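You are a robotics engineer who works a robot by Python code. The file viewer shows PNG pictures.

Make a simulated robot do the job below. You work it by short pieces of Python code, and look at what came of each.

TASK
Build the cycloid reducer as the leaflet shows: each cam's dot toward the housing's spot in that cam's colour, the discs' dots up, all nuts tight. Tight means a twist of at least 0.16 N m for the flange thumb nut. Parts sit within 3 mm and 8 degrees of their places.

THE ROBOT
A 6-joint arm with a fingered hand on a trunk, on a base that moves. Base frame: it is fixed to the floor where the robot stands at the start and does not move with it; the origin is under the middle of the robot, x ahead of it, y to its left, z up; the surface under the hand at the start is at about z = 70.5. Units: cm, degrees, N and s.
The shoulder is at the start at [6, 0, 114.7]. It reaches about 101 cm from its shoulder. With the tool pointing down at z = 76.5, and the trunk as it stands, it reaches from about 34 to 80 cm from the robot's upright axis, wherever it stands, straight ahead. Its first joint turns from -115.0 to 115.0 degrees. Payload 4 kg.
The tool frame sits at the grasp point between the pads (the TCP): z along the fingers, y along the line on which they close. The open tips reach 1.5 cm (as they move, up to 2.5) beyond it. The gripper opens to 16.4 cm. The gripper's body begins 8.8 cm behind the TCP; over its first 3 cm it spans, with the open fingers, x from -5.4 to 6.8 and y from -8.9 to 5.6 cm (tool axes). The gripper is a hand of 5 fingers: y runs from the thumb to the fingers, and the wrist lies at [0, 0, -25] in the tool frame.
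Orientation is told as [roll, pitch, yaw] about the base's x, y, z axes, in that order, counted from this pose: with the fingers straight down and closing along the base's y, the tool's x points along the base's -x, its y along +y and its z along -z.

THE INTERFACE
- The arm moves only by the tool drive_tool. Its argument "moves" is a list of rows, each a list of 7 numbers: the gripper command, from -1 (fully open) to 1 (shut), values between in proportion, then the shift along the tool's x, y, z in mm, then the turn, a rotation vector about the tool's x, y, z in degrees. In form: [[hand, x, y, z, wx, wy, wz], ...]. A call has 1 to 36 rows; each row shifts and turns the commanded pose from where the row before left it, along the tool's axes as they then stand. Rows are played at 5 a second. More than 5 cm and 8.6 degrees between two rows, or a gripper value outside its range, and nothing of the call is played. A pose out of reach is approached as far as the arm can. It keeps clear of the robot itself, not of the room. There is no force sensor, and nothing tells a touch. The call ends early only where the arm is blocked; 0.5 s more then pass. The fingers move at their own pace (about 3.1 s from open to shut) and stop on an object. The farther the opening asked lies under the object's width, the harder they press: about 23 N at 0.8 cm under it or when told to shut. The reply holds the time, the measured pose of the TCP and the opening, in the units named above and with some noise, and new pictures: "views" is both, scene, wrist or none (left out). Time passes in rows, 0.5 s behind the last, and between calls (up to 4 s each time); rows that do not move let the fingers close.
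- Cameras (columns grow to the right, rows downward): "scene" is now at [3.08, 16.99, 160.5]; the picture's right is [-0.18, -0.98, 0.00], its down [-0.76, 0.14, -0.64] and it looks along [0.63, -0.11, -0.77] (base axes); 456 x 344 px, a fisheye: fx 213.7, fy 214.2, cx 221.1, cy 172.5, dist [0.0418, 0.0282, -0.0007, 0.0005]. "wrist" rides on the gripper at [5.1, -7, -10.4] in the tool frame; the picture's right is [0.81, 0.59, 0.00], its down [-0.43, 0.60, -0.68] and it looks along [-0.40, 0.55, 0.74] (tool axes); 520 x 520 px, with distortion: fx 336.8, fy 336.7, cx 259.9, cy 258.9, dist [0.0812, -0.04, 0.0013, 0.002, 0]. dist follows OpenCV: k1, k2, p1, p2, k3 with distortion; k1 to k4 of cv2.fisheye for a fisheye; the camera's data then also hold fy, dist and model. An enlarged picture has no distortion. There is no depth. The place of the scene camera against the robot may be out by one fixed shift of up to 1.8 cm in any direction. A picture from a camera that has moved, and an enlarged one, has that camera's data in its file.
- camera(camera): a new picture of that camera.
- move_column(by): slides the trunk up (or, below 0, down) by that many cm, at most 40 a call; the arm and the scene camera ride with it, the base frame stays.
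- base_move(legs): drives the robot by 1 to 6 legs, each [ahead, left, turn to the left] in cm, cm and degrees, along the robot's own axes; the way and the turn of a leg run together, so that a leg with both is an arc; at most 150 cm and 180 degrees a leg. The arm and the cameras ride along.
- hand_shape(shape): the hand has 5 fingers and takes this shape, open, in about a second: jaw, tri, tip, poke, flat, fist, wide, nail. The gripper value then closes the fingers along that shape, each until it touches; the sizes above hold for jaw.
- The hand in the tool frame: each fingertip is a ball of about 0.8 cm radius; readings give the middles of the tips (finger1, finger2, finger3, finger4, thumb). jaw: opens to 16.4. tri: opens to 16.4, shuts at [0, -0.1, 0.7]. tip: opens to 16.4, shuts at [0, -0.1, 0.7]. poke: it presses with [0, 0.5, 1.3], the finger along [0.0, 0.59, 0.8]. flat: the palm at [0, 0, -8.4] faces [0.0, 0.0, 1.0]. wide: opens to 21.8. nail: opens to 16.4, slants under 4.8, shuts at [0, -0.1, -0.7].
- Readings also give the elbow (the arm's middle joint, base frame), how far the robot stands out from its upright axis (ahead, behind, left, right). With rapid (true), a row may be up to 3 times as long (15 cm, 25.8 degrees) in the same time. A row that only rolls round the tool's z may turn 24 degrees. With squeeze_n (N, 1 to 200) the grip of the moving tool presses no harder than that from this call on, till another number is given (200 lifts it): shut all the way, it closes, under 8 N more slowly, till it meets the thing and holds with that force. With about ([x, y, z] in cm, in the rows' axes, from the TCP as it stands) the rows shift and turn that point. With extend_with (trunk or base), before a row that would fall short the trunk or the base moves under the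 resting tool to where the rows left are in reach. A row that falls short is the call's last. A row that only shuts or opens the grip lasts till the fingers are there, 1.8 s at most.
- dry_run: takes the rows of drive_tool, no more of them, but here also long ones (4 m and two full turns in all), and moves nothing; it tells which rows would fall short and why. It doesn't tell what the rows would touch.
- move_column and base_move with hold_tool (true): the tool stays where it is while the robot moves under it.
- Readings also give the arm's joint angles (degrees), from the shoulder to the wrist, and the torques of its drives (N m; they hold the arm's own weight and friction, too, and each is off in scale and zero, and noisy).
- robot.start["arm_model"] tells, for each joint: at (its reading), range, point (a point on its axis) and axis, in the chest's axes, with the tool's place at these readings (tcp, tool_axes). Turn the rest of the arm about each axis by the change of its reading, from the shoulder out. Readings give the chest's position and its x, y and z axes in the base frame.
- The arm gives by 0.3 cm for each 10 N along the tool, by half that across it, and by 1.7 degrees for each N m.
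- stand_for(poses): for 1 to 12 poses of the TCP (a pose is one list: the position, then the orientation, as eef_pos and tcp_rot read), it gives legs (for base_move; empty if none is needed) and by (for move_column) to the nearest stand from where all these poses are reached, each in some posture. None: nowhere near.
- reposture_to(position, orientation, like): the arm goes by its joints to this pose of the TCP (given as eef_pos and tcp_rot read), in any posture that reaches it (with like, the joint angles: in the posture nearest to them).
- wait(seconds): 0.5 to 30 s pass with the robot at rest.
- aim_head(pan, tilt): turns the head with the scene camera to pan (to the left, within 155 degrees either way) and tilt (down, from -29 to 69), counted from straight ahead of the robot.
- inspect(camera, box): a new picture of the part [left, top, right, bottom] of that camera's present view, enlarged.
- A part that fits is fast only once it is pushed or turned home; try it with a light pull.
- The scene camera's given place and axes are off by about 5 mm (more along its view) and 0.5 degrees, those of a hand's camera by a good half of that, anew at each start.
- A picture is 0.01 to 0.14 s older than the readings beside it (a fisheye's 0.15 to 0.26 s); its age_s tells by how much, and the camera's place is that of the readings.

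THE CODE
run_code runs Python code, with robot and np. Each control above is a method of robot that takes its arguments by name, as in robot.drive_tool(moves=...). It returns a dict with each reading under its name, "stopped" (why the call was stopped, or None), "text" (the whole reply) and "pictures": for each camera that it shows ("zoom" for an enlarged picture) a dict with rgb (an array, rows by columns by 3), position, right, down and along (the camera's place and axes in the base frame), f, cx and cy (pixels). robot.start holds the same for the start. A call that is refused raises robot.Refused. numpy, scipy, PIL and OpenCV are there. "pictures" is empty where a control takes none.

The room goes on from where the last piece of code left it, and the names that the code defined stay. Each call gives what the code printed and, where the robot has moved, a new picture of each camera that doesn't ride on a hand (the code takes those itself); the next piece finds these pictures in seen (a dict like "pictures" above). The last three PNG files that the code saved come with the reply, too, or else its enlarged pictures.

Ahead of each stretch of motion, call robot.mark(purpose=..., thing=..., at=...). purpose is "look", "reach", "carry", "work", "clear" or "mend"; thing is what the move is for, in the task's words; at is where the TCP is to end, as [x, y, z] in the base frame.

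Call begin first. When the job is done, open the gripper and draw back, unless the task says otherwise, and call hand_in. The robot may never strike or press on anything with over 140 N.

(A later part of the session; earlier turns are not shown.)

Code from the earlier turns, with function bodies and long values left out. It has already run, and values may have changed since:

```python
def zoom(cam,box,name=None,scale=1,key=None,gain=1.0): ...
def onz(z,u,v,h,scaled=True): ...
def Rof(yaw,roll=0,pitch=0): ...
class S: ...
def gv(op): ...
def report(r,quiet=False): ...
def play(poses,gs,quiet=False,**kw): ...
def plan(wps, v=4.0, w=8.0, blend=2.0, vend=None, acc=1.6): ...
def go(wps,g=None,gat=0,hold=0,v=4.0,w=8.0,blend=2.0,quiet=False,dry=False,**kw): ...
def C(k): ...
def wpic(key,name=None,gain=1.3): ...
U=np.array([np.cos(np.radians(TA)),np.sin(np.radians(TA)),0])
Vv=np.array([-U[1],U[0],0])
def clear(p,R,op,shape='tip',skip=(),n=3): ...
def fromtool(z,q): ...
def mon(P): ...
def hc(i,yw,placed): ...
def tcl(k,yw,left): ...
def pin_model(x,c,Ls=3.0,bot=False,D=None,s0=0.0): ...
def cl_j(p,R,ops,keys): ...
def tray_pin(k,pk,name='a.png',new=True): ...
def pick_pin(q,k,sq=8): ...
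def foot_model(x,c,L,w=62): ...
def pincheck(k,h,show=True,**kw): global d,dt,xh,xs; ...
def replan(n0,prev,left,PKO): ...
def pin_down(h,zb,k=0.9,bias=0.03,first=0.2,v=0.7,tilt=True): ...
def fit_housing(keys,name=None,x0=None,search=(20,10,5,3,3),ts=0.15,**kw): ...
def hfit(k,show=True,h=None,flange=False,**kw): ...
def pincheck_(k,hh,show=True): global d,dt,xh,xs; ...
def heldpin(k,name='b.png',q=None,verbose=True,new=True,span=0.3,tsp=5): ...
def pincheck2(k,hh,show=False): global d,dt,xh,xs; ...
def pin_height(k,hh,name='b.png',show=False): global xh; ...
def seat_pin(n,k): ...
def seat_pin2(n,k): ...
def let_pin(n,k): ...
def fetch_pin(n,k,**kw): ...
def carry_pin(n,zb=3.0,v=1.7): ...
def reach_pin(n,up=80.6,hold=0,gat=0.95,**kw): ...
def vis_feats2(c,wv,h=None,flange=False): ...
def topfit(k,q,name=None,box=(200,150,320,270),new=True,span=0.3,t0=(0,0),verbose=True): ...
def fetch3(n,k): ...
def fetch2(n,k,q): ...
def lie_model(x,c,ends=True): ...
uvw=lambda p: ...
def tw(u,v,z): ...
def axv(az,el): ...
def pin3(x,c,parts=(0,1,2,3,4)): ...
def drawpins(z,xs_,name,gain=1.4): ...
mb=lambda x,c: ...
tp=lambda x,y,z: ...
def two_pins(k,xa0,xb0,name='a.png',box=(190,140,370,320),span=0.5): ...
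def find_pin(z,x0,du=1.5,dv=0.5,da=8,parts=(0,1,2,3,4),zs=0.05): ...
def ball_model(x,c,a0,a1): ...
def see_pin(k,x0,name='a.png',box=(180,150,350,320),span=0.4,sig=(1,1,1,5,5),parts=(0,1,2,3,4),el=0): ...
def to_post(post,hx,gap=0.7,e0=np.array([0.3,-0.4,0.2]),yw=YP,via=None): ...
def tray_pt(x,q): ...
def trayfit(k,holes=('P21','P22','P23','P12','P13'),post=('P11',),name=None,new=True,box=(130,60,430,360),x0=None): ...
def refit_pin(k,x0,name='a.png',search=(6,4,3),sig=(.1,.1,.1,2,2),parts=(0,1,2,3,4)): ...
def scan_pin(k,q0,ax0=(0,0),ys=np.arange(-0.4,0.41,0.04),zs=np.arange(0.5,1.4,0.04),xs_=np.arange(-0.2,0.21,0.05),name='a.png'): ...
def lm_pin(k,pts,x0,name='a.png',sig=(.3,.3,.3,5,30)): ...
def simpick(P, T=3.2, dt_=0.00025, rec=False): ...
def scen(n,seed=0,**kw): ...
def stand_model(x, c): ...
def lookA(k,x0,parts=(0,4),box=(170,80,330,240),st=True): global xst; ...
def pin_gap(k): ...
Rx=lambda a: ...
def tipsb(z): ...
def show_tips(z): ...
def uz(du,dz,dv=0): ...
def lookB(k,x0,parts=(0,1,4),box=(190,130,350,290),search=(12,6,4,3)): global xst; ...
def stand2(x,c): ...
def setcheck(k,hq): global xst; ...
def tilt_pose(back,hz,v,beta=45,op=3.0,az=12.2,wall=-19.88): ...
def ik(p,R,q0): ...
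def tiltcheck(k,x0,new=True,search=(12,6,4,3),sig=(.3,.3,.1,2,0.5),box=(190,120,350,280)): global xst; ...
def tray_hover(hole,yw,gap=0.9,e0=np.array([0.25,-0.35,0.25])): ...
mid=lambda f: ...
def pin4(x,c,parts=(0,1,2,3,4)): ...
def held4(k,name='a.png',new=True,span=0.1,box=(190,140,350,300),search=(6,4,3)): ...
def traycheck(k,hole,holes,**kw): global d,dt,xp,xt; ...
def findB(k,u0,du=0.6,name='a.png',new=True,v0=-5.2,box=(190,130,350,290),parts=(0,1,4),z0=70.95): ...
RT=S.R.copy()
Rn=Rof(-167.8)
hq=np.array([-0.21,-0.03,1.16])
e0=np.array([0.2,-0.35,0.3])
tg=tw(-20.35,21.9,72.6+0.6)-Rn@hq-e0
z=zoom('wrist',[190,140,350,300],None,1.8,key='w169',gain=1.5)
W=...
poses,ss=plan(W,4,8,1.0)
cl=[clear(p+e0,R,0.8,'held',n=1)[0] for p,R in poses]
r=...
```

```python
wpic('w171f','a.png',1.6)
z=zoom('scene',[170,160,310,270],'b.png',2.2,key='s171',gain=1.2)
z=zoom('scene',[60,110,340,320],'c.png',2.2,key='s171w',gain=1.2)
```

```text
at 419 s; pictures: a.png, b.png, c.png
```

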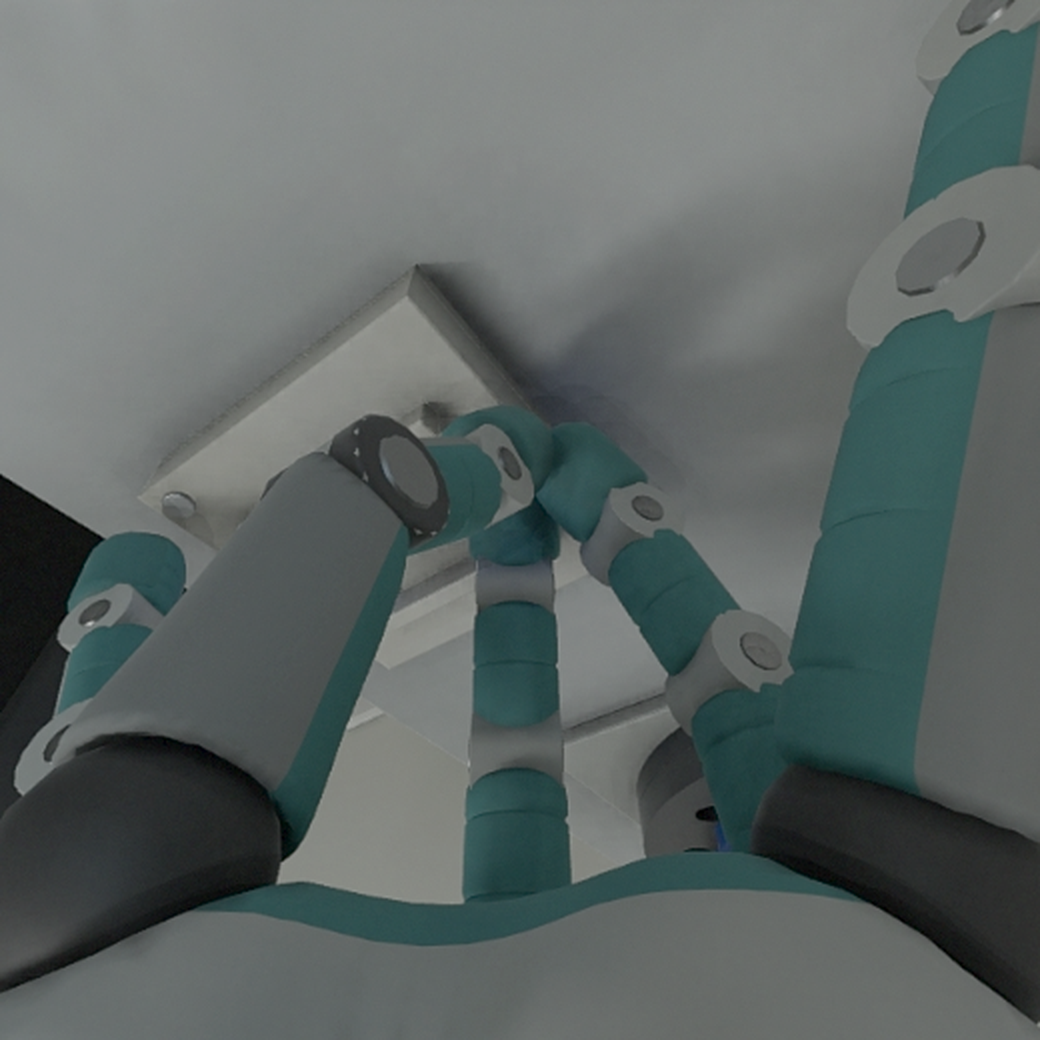

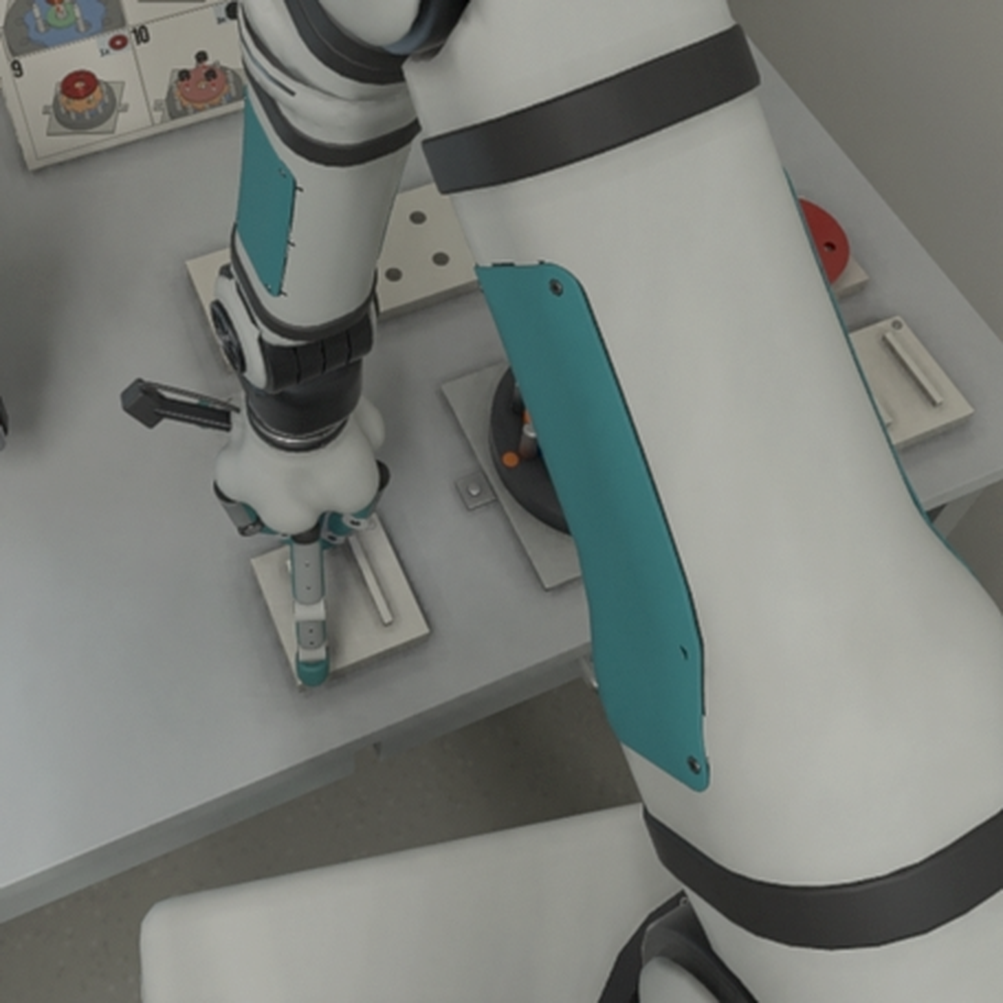

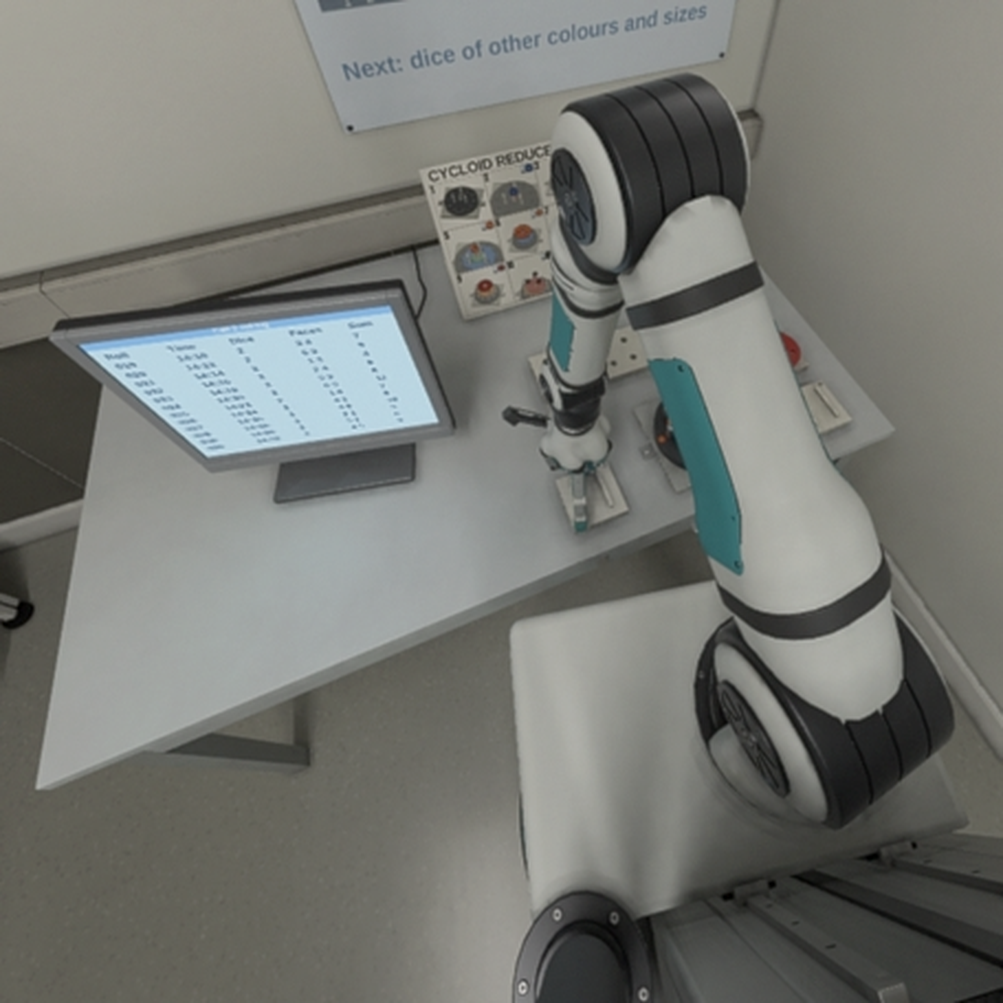

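```python
robot.mark(purpose='look',thing='ring pin',at=list(tw(-14,20,84)))
a=S.p.copy()
r=go([(a+[0,0,3],None,1.5),(tw(-14,20,84),Rof(-130),3)],g=gv(5),gat=0.9,blend=1.0,squeeze_n=200);print(r['fingertips'])
wpic('w172f','a.png',1.6)
z=zoom('scene',[170,160,310,270],'b.png',2.2,key='s172',gain=1.2)
```

```text
t 420.8 pos [58.83, -2.31, 84.26] rot [0.2, 0.4, -130.0] open 5.09 err [ 0.37 -0.13  0.26] [ 0.2 -0.4 -0. ] stopped None
   j [-13.6, 32.1, 0.0, 118.1, 0.0, 29.4, 53.9] tq [-1.22, -17.51, 0.31, -6.96, 0.08, 0.03, -0.1]
[[11.33, -3.72, -1.09], [1.95, 2.65, 0.59], [-1.97, 2.6, 0.58], [-11.2, -3.67, -1.05], [0.05, -3.34, 0.65]]
at 421 s; pictures: scene, a.png, b.png
```

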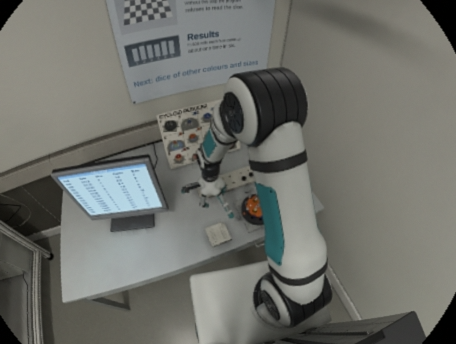

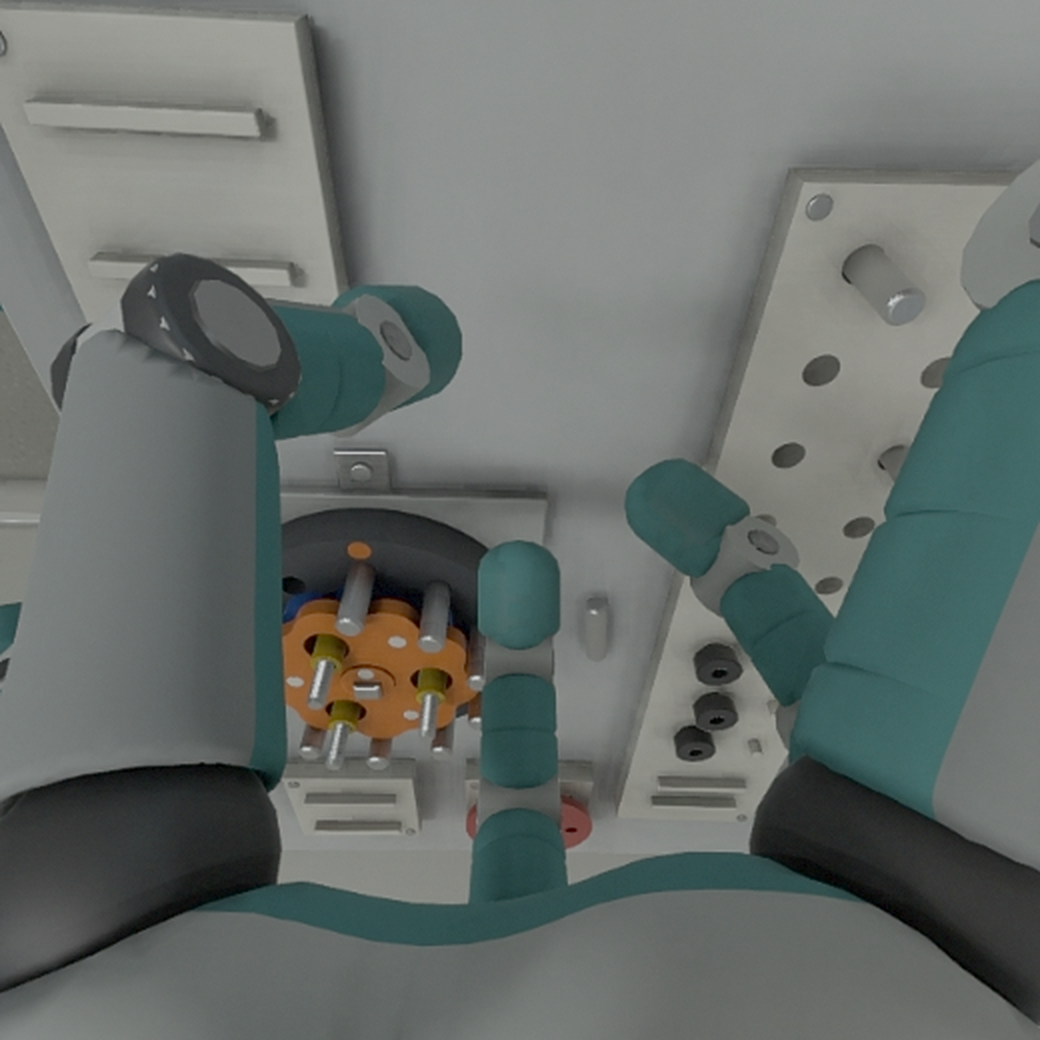

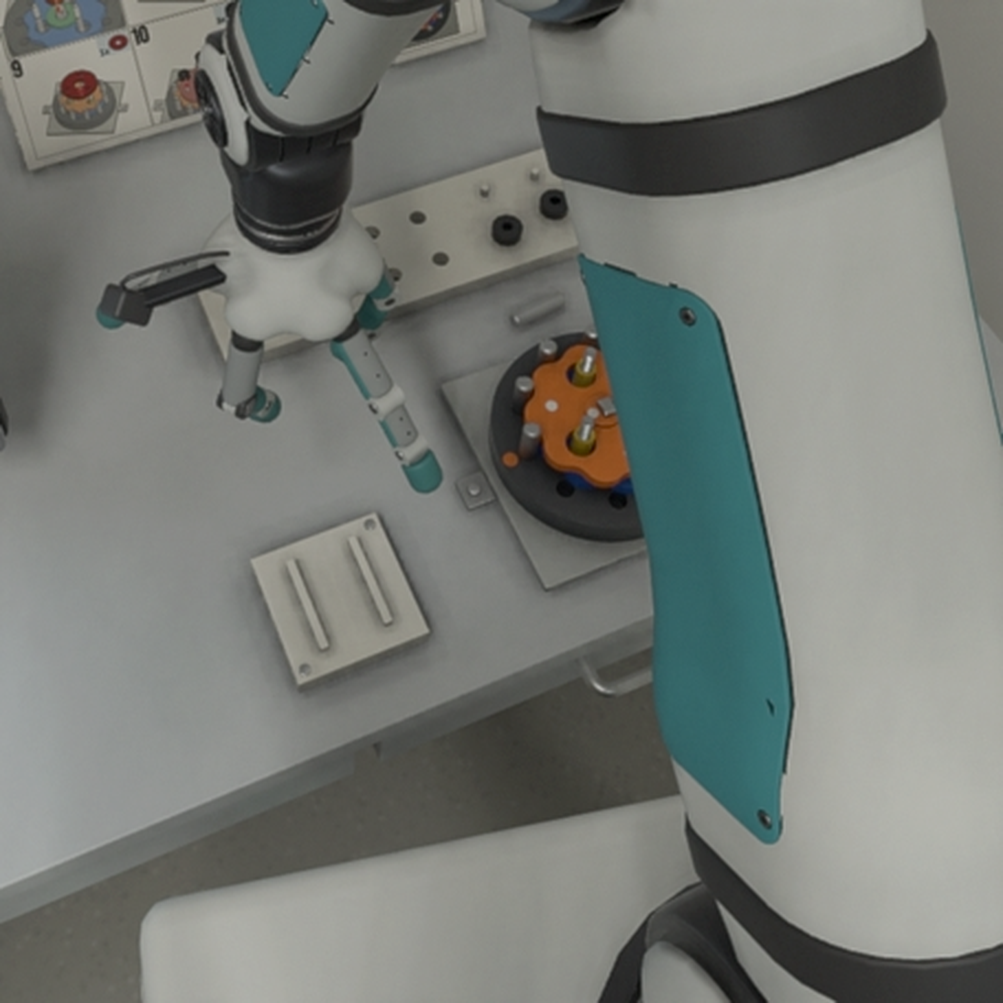

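```python
z=zoom('wrist',[258,275,338,355],'b.png',1.8,key='w172',gain=1.5)
c=C('w172f');p1=onz(c,597,607,70.9);p2=onz(c,595,650,70.9);print(uvw(p1),uvw(p2))
x0=np.r_[(p1+p2)/2,np.degrees(np.arctan2(*(p1-p2)[1::-1])),0]
xb=find_pin(z,x0,du=0.4,dv=0.6,da=8,zs=0.03);drawpins(z,[xb],'a.png')
print('tray edge',uvw(onz(c,660,650,71.95)),uvw(onz(c,625,790,71.95)),'plate corner',uvw(onz(c,546,499,71.0)))
for op in (2.0,2.4):
  for yw in (-72,-78,-84):print(op,yw,clear(np.r_[xb[:2],72.0]+0.25*Vv,Rof(yw),op,'tip',n=4))
```

```text
[-8.76  0.2 ] [-8.46 -3.65]
fit [ 68.326 -22.269  70.979 108.552   0.015] n 126 of 140 inl 114 med 0.11
   uv [-8.6  -1.72] in tool [-9.123 19.889 13.253]
tray edge [-5.12 -2.09] [ -4.87 -18.51] plate corner [-11.99   7.98]
2.0 -72 [(-0.36, 'Q2', 'th'), (-0.24, 'housing', 'th'), (0.09, 'tray', 'f3'), (0.24, 'discs', 'th')]
2.0 -78 [(-0.29, 'housing', 'th'), (-0.2, 'Q2', 'th'), (0.12, 'discs', 'th'), (0.22, 'tray', 'f2')]
2.0 -84 [(-0.3, 'housing', 'th'), (0.09, 'discs', 'th'), (0.09, 'tray', 'f2'), (0.14, 'Q2', 'th')]
2.4 -72 [(-0.53, 'Q2', 'th'), (-0.34, 'housing', 'th'), (-0.01, 'tray', 'f3'), (0.09, 'discs', 'th')]
2.4 -78 [(-0.41, 'housing', 'th'), (-0.34, 'Q2', 'th'), (-0.04, 'discs', 'th'), (0.12, 'tray', 'f2')]
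2.4 -84 [(-0.43, 'housing', 'th'), (-0.07, 'discs', 'th'), (-0.02, 'tray', 'f2'), (0.04, 'Q2', 'th')]
at 421 s; pictures: b.png, a.png
```

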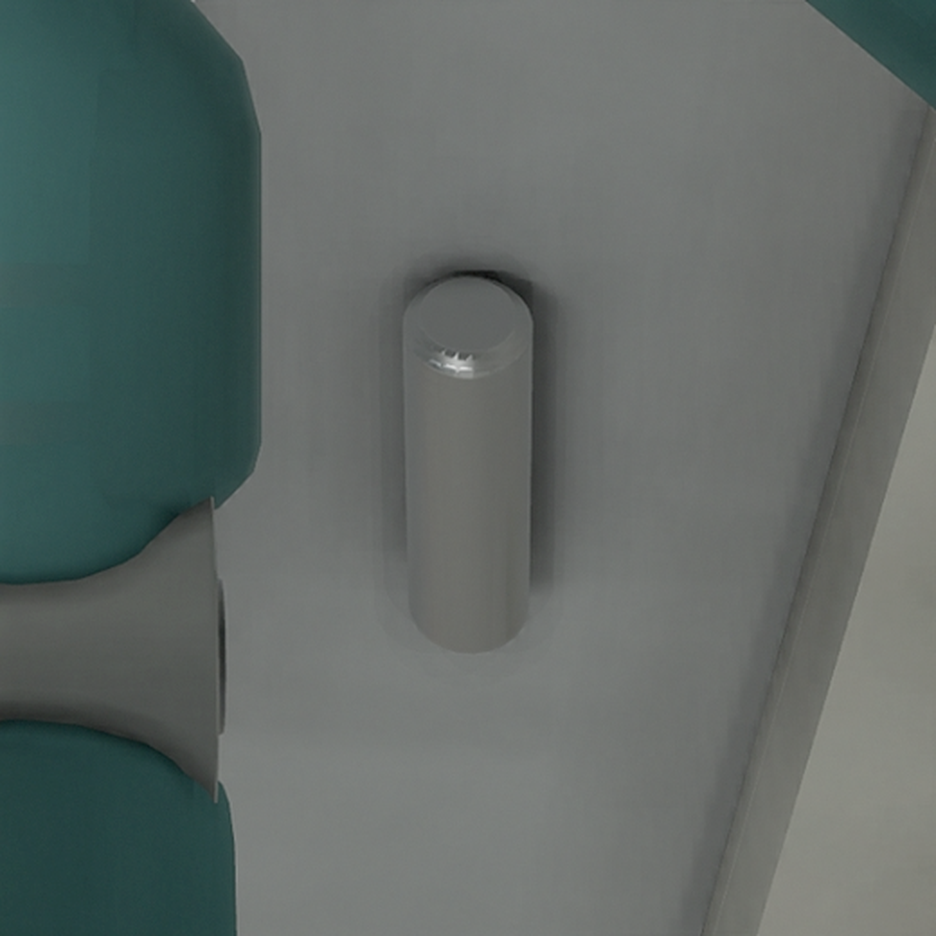

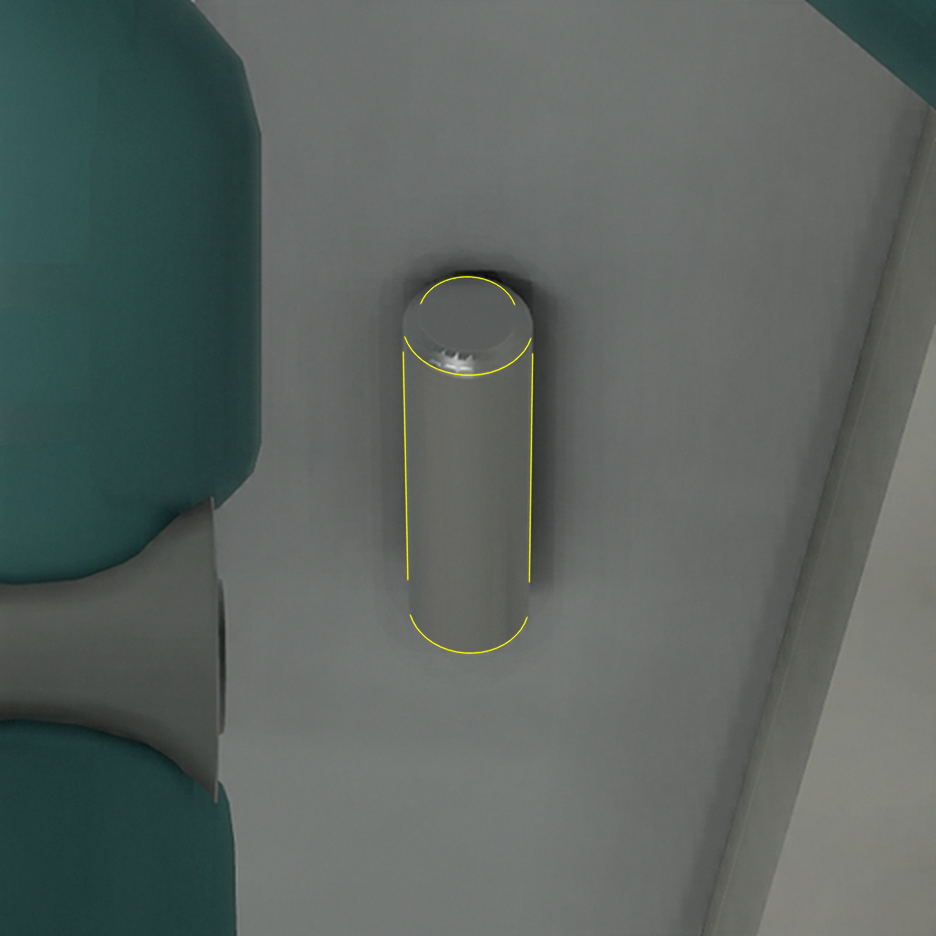

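```python
Rn=Rof(-71.5);e0=np.array([0.2,-0.2,0.35])
print(clear(np.r_[xb[:2],72.6],Rn,0.8,'tip',n=4),clear(np.r_[xb[:2],72.6],Rn,0.8,'held',n=4))
tg=np.r_[xb[:2],70.9+3.0]-e0
robot.mark(purpose='mend',thing='ring pin',at=list(np.r_[xb[:2],72.6]))
W=[(tg+[0,0,6]+3*Vv,Rn,4),(tg+[0,0,3],None,2),(tg,None,1.2)]
poses,ss=plan(W,4,8,1.0);print(min(clear(p+e0,R,1.5,'tip',n=1)[0] for p,R in poses))
r=go(W,g=gv(0.9),gat=0,blend=1.0,squeeze_n=200);print(r['fingertips'])
z=zoom('wrist',[190,130,350,290],None,1.8,key='w173',gain=1.5);show_tips(z)
xb=find_pin(z,np.r_[xb[:2],70.88,xb[3],0],du=0.6,dv=0.5,da=4,zs=0.03);drawpins(z,[xb],'a.png')
```

```text
[(0.16, 'Q2', 'th'), (0.5, 'housing', 'th'), (0.78, 'tray', 'f3'), (0.95, 'discs', 'th')] [(0.16, 'Q2', 'th'), (0.17, 'plate', 'f1'), (0.5, 'housing', 'th'), (0.78, 'tray', 'f3')]
(0.18, 'Q2', 'th')
t 423.9 pos [68.43, -22.35, 73.57] rot [0.3, 0.2, -71.6] open 0.9 err [ 0.3  -0.28  0.02] [ 0.3 -0.2 -0.1] stopped None
   j [9.9, 54.7, 0.0, 95.2, 0.6, 29.9, -28.3] tq [-0.91, -23.81, 0.2, -6.53, -0.01, 0.06, -0.12]
[[11.33, -3.72, -1.09], [0.79, 0.98, 0.67], [-0.85, 0.93, 0.71], [-11.26, -3.69, -1.16], [0.01, -1.22, 0.61]]
f2 [-7.44 -0.98] 72.81 | f3 [-7.32 -2.62] 72.77 | th [-9.54 -1.99] 72.88 | 
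fit [ 68.28  -22.227  70.874 108.512  -0.002] n 83 of 140 inl 76 med 0.08
   uv [-8.63 -1.67] in tool [ 0.254 -0.159  2.751]
at 424 s; pictures: scene, a.png
```

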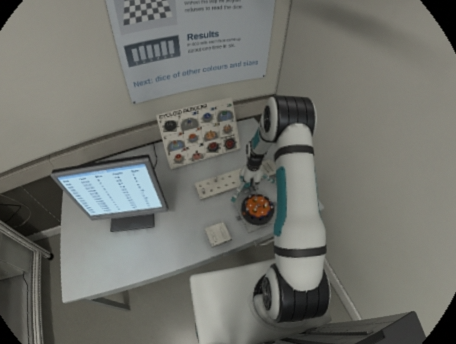

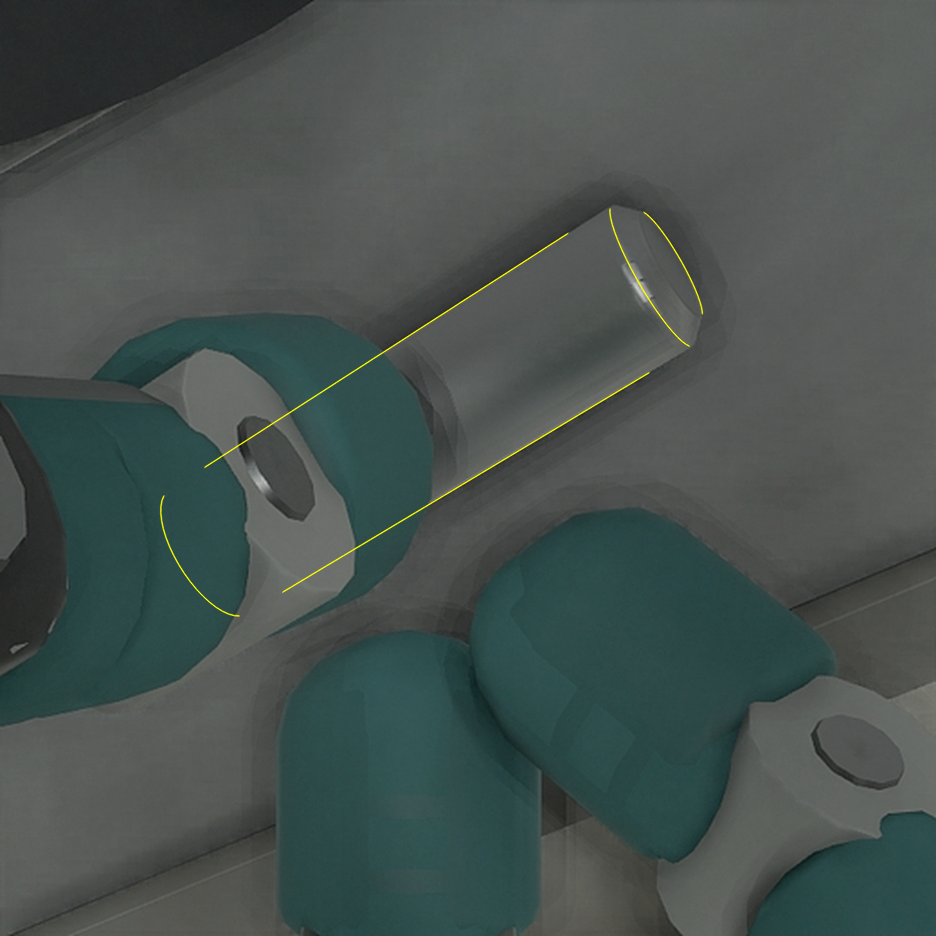

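```python
P0_=S.p.copy();RT=S.R.copy()
r=play([(uz(0,-0.5,0.15),RT),(uz(0,-1.1,0.3),RT),(uz(0,-1.5,0.3),RT)],[S.g]*3);print(r['fingertips'])
def lookC(k,q,az):
    z=zoom('wrist',[190,130,350,290],None,1.8,key=k,gain=1.5)
    p=fromtool(z,q);p[2]=70.88
    x=find_pin(z,np.r_[p,az,0],du=0.4,dv=0.8,da=4,zs=0.05,parts=(0,1,3,4));drawpins(z,[x],'a.png');return x
xb=lookC('w174',[0,0,1.4],108.5)
```

```text
t 424.9 pos [68.34, -21.98, 72.38] rot [0.3, 0.2, -71.6] open 0.93 err [ 0.28 -0.2   0.33] [ 0.3 -0.2 -0.1] stopped None
   j [9.6, 56.2, 0.0, 94.8, 0.6, 28.8, -28.0] tq [-0.85, -22.25, 0.21, -6.75, 0.08, -0.03, -0.11]
[[11.33, -3.72, -1.09], [0.79, 0.98, 0.67], [-0.85, 0.93, 0.71], [-11.26, -3.69, -1.16], [0.01, -1.22, 0.61]]
fit [ 68.109 -22.044  70.971 108.078   0.011] n 56 of 120 inl 45 med 0.34
   uv [-8.76 -1.45] in tool [ 0.085 -0.365  1.459]
at 425 s; pictures: scene, a.png
```

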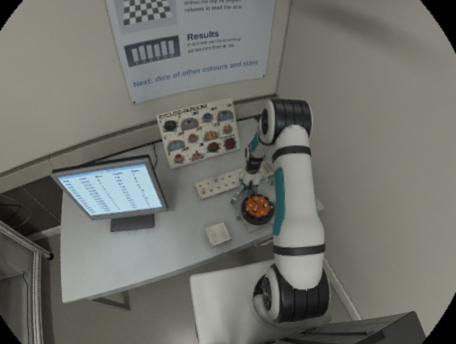

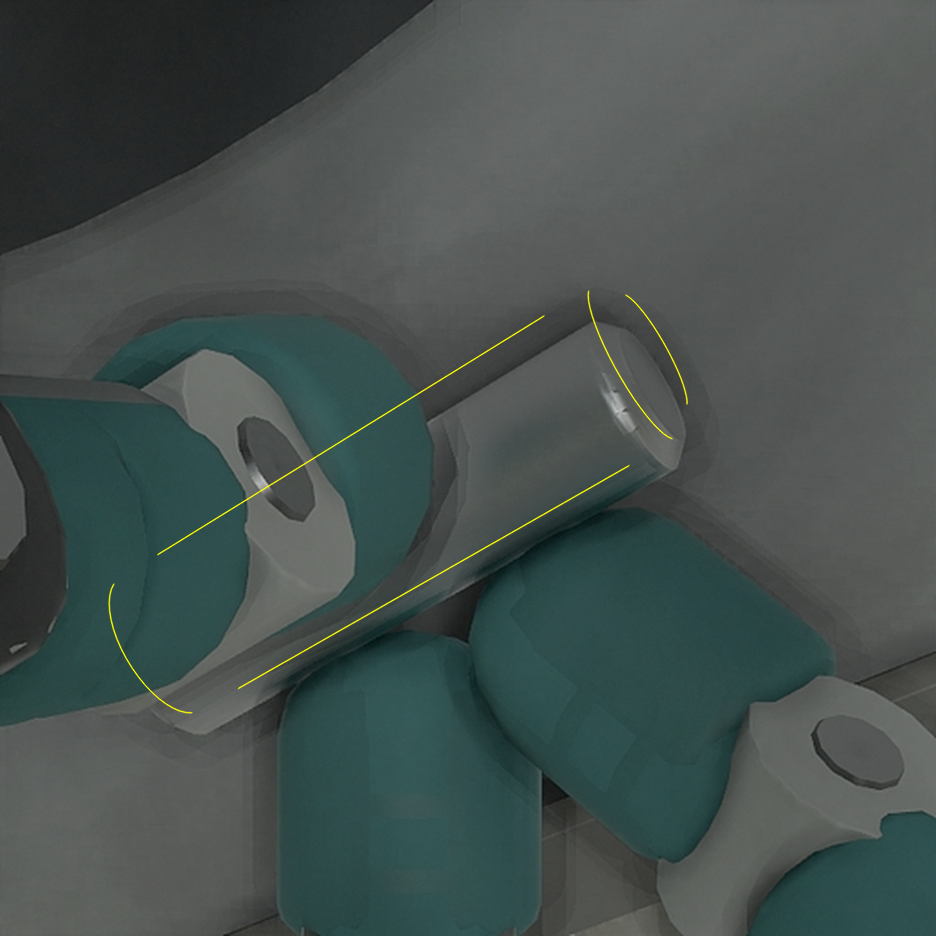

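```python
P0_=S.p.copy();RT=S.R.copy()
r=play([(uz(0.05,-0.22,0.1),RT),(uz(0.2,-0.22,0.7),RT),(uz(0.35,-0.22,1.7),RT),(uz(0.35,-0.22,2.9),RT),(uz(0.3,-0.22,4.0),RT)],[S.g]*5);print(r['fingertips'])
z=zoom('wrist',[190,130,350,290],'a.png',1.8,key='w175',gain=1.5)
```

```text
t 426.3 pos [67.7, -17.99, 72.07] rot [0.3, 0.1, -71.6] open 0.83 err [ 0.19 -0.19  0.24] [ 0.2 -0.3 -0.1] stopped None
   j [5.4, 55.5, 0.0, 96.9, 0.5, 27.3, -23.8] tq [-0.75, -22.06, 0.11, -6.61, 0.1, 0.15, -0.15]
[[11.33, -3.72, -1.09], [0.64, 1.12, 0.66], [-0.77, 1.13, 0.69], [-11.26, -3.69, -1.16], [-0.01, -1.25, 0.67]]
at 426 s; pictures: scene, a.png
```

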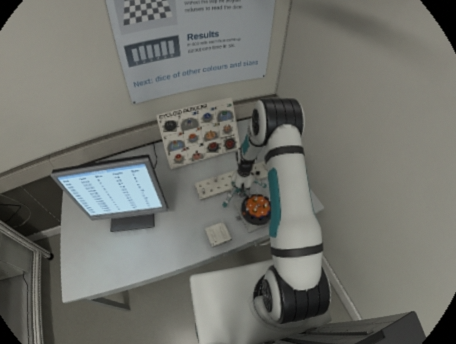

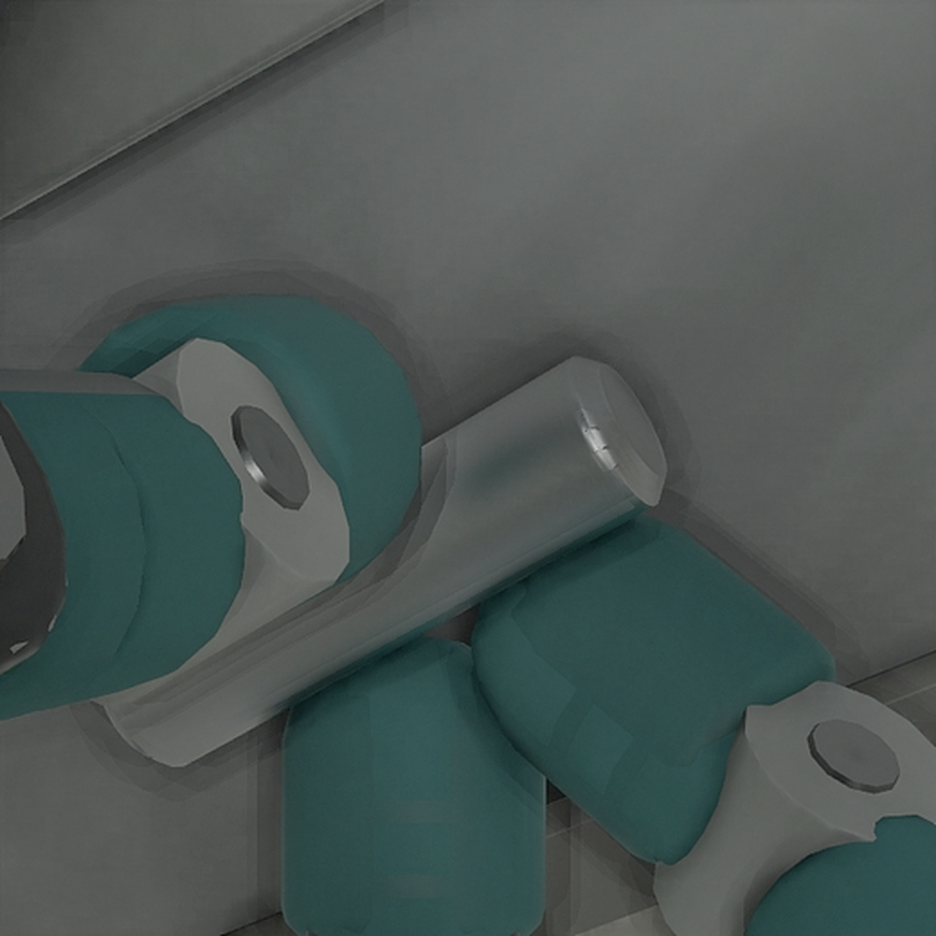

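```python
e0=np.array([0.2,-0.25,0.27]);zc=S.p[2]
cm=lambda u,v,z:np.r_[(tw(u,v,0)-e0)[:2],z]
W=[(cm(-8.4,12.5,zc-0.02),None,1.5),(cm(-10.5,18,zc-0.05),Rof(-73),1.4),(cm(-13.4,22.3,zc-0.08),Rof(-77.8),1.2)]
poses,ss=plan(W,4,8,1.5);cl=[clear(p+e0,R,0.9,'tip',n=1)[0] for p,R in poses];print(len(poses),cl)
if min(cl)[0]>0.25:
    r=go(W,blend=1.5);print(r['fingertips'])
    z=zoom('wrist',[190,130,350,290],'a.png',1.8,key='w176',gain=1.5)
```

```text
16 [(0.21, 'tray', 'f3'), (0.22, 'tray', 'f3'), (0.23, 'tray', 'f3'), (0.24, 'tray', 'f3'), (0.25, 'tray', 'f3'), (0.25, 'tray', 'f3'), (0.36, 'tray', 'f3'), (0.62, 'tray', 'f3'), (0.77, 'housing', 'f4'), (0.89, 'housing', 'f4'), (1.1, 'plate', 'f4'), (1.1, 'plate', 'f4'), (1.09, 'plate', 'f4'), (1.32, 'plate', 'f4'), (1.94, 'plate', 'f4'), (2.56, 'plate', 'f4')]
at 426 s; pictures: none, as the robot has not moved
```

```python
W[0]=(cm(-8.6,12.5,zc-0.02),None,1.5)
r=go(W,blend=1.5);print(r['fingertips'])
z=zoom('wrist',[190,130,350,290],'a.png',1.8,key='w176',gain=1.5)
```

```text
t 430.0 pos [58.63, 0.04, 72.2] rot [0.4, -0.1, -77.8] open 0.84 err [ 0.27 -0.4   0.45] [-0.  -0.4  0. ] stopped None
   j [-16.6, 50.0, 0.0, 111.4, -0.7, 18.1, 5.5] tq [-2.12, -19.05, 0.14, -3.75, 0.17, 0.22, -0.13]
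[[11.33, -3.72, -1.09], [0.68, 0.98, 0.75], [-0.67, 0.95, 0.67], [-11.26, -3.69, -1.16], [-0.01, -1.25, 0.67]]
at 430 s; pictures: scene, a.png
```

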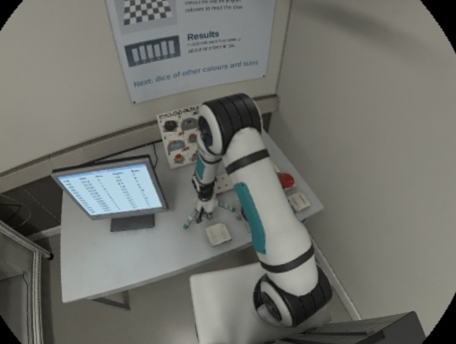

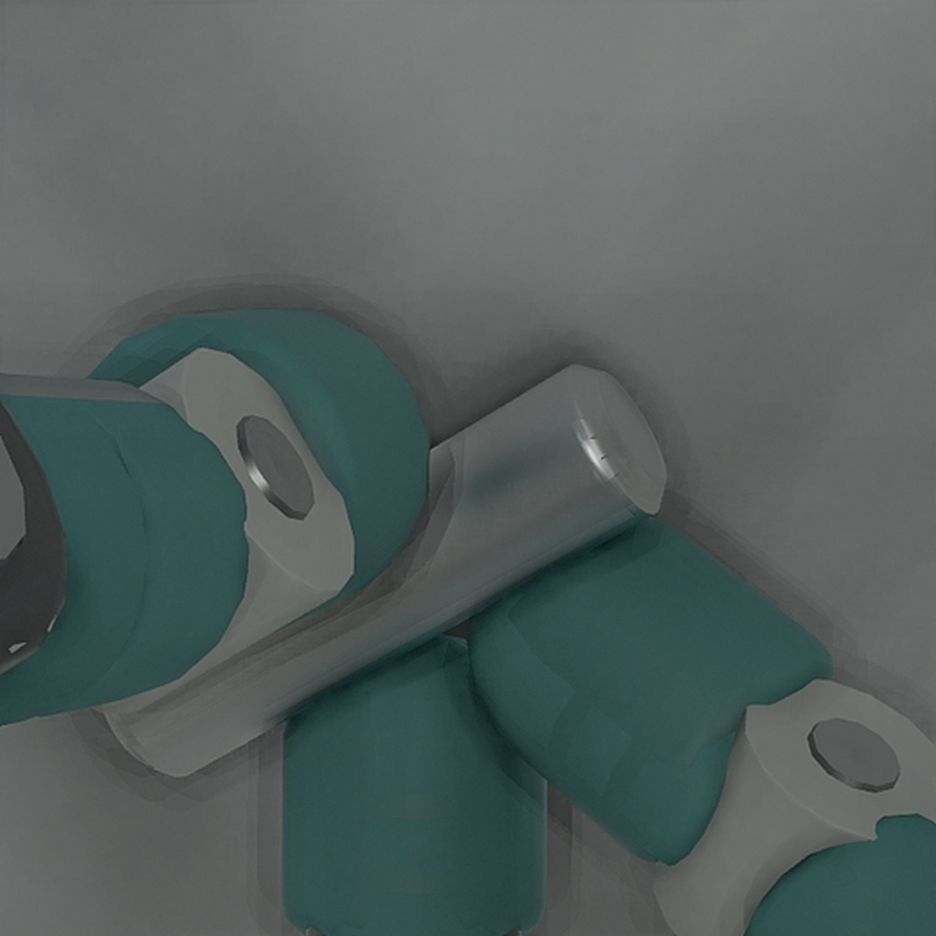

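```python
a=S.p.copy()
r=play([(a,S.R),(a+[0,0,0.5],S.R),(a+[0,0,1.7],S.R),(a+[0,0,2.9],S.R),(a+[0,0,3.3],S.R)],[gv(1.8)]*5,quiet=True)
r=robot.hand_shape(shape='nail');report(r,True);S.g=-1
a=S.p.copy();n=13
r=play([(a-[0,0,1.3*max(0,(i-6)/(n-7))],S.R) for i in range(n)],[gv(2.2)]*n,squeeze_n=200);print(r['fingertips'])
wpic('w177f','b.png',1.6)
z=zoom('wrist',[190,130,350,290],None,1.8,key='w177',gain=1.5);show_tips(z)
xb=find_pin(z,np.r_[tw(-13.4,22.0,70.87),102.2,0],du=1.0,dv=0.6,da=4,zs=0.03);drawpins(z,[xb],'a.png')
z=zoom('scene',[180,185,240,245],'c.png',2.2,key='s177',gain=1.2)
```

```text
t 438.9 pos [58.47, 0.17, 74.07] rot [0.3, -0.2, -77.7] open 2.16 err [ 0.11 -0.27  0.32] [-0.1 -0.3  0.1] stopped None
   j [-16.8, 47.1, 0.0, 112.8, -0.5, 19.7, 5.4] tq [-1.43, -20.62, 0.3, -5.08, -0.02, 0.01, -0.06]
[[11.33, -3.72, -1.09], [1.14, 1.5, -0.86], [-1.12, 1.56, -0.74], [-11.26, -3.69, -1.16], [-0.03, -1.88, -0.71]]
f2 [-11.69  23.44] 74.9 | f3 [-11.63  21.18] 74.8 | th [-15.07  22.27] 74.75 | 
fit [ 58.659  -0.198  70.962 102.404  -0.019] n 69 of 140 inl 60 med 0.1
   uv [-13.38  21.9 ] in tool [-0.355 -0.088  3.225]
at 439 s; pictures: scene, b.png, a.png, c.png
```

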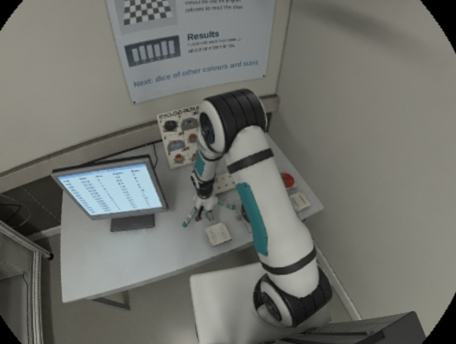

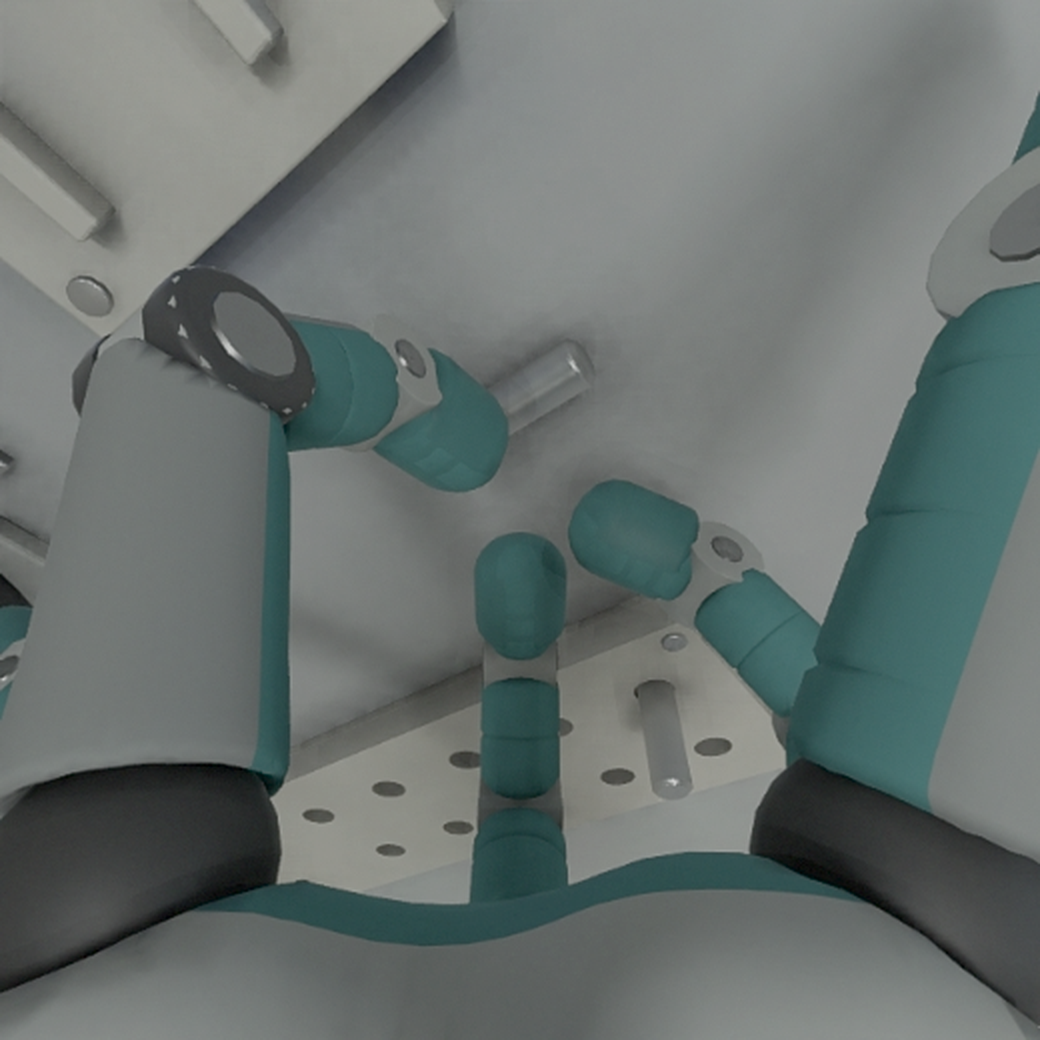

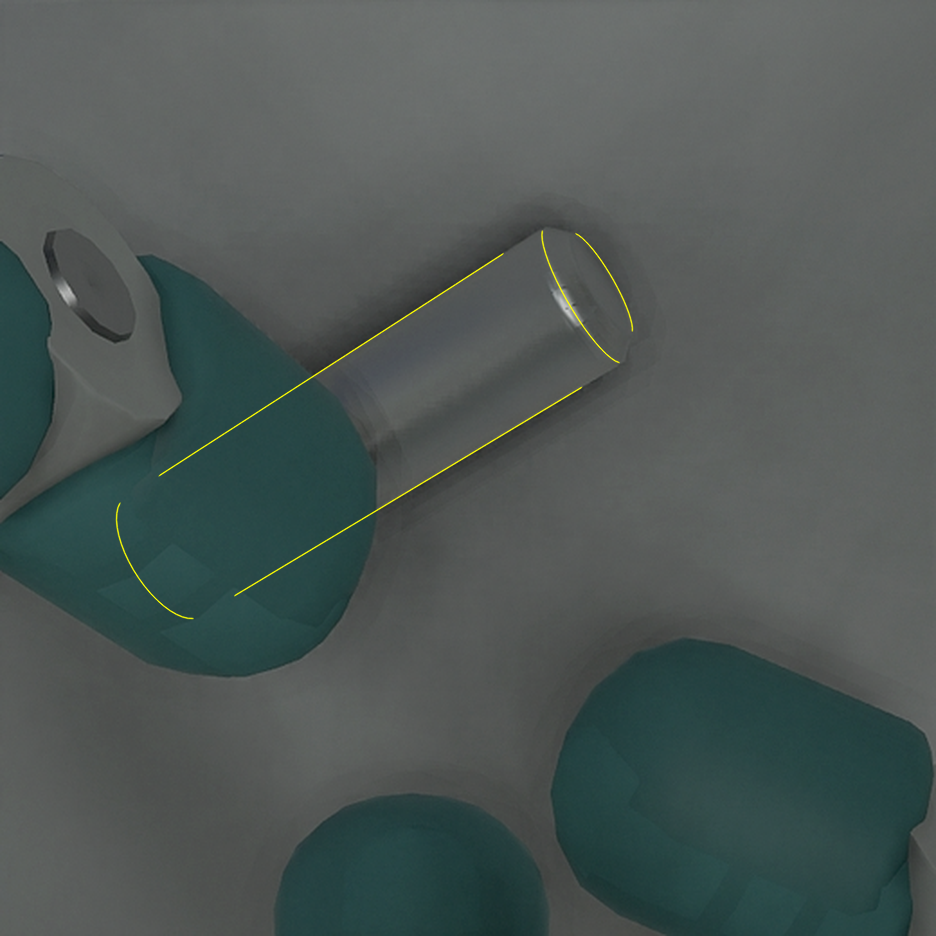

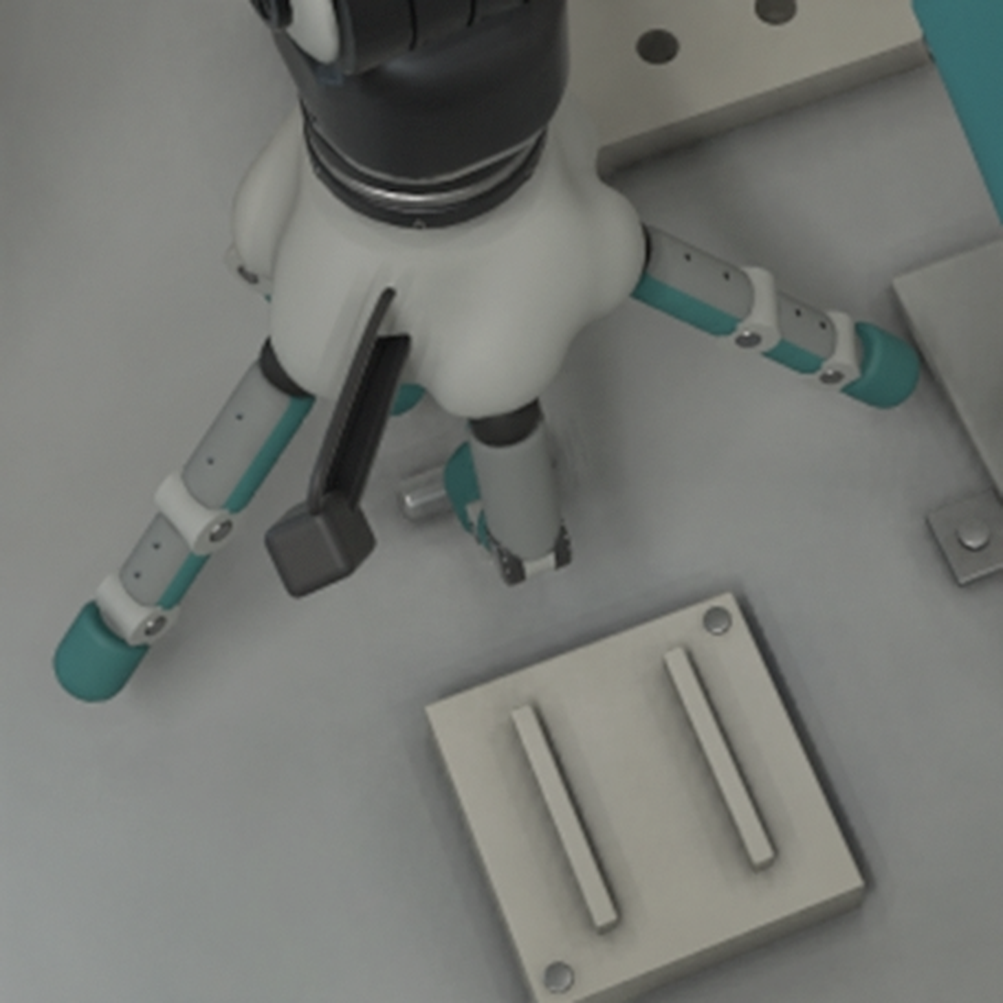

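```python
PT0,RT=S.p.copy(),S.R.copy()
r=go([(tp(-0.1,-0.05,1.5),None,0.9),(tp(-0.1,-0.05,2.95),None,0.6)],blend=0.2);print(r['fingertips'])
z=zoom('wrist',[190,150,350,310],None,1.8,key='w178',gain=1.5);show_tips(z)
xb=refit_pin('w178',xb,name='a.png',search=(20,10,4,3),sig=(.2,.2,.05,2,0.3))
```

```text
t 440.3 pos [58.61, -0.15, 71.14] rot [0.3, -0.2, -77.7] open 2.16 err [ 0.28 -0.48  0.34] [-0.1 -0.3  0.1] stopped None
   j [-16.5, 51.5, 0.0, 110.8, -0.5, 17.3, 5.2] tq [-0.78, -20.24, 0.15, -5.12, -0.06, 0.0, -0.13]
[[11.33, -3.72, -1.09], [1.14, 1.5, -0.86], [-1.12, 1.56, -0.74], [-11.26, -3.69, -1.16], [-0.03, -1.88, -0.71]]
f2 [-11.7   23.25] 71.8 | f3 [-11.64  20.99] 71.7 | th [-15.08  22.08] 71.64 | 
fit [ 58.649  -0.182  70.846 102.471   0.173] n 107 of 140 inl 98 med 0.11
   in tool [-0.174 -0.071  0.236] axis [ 1.    -0.006 -0.009]
at 440 s; pictures: scene, a.png
```

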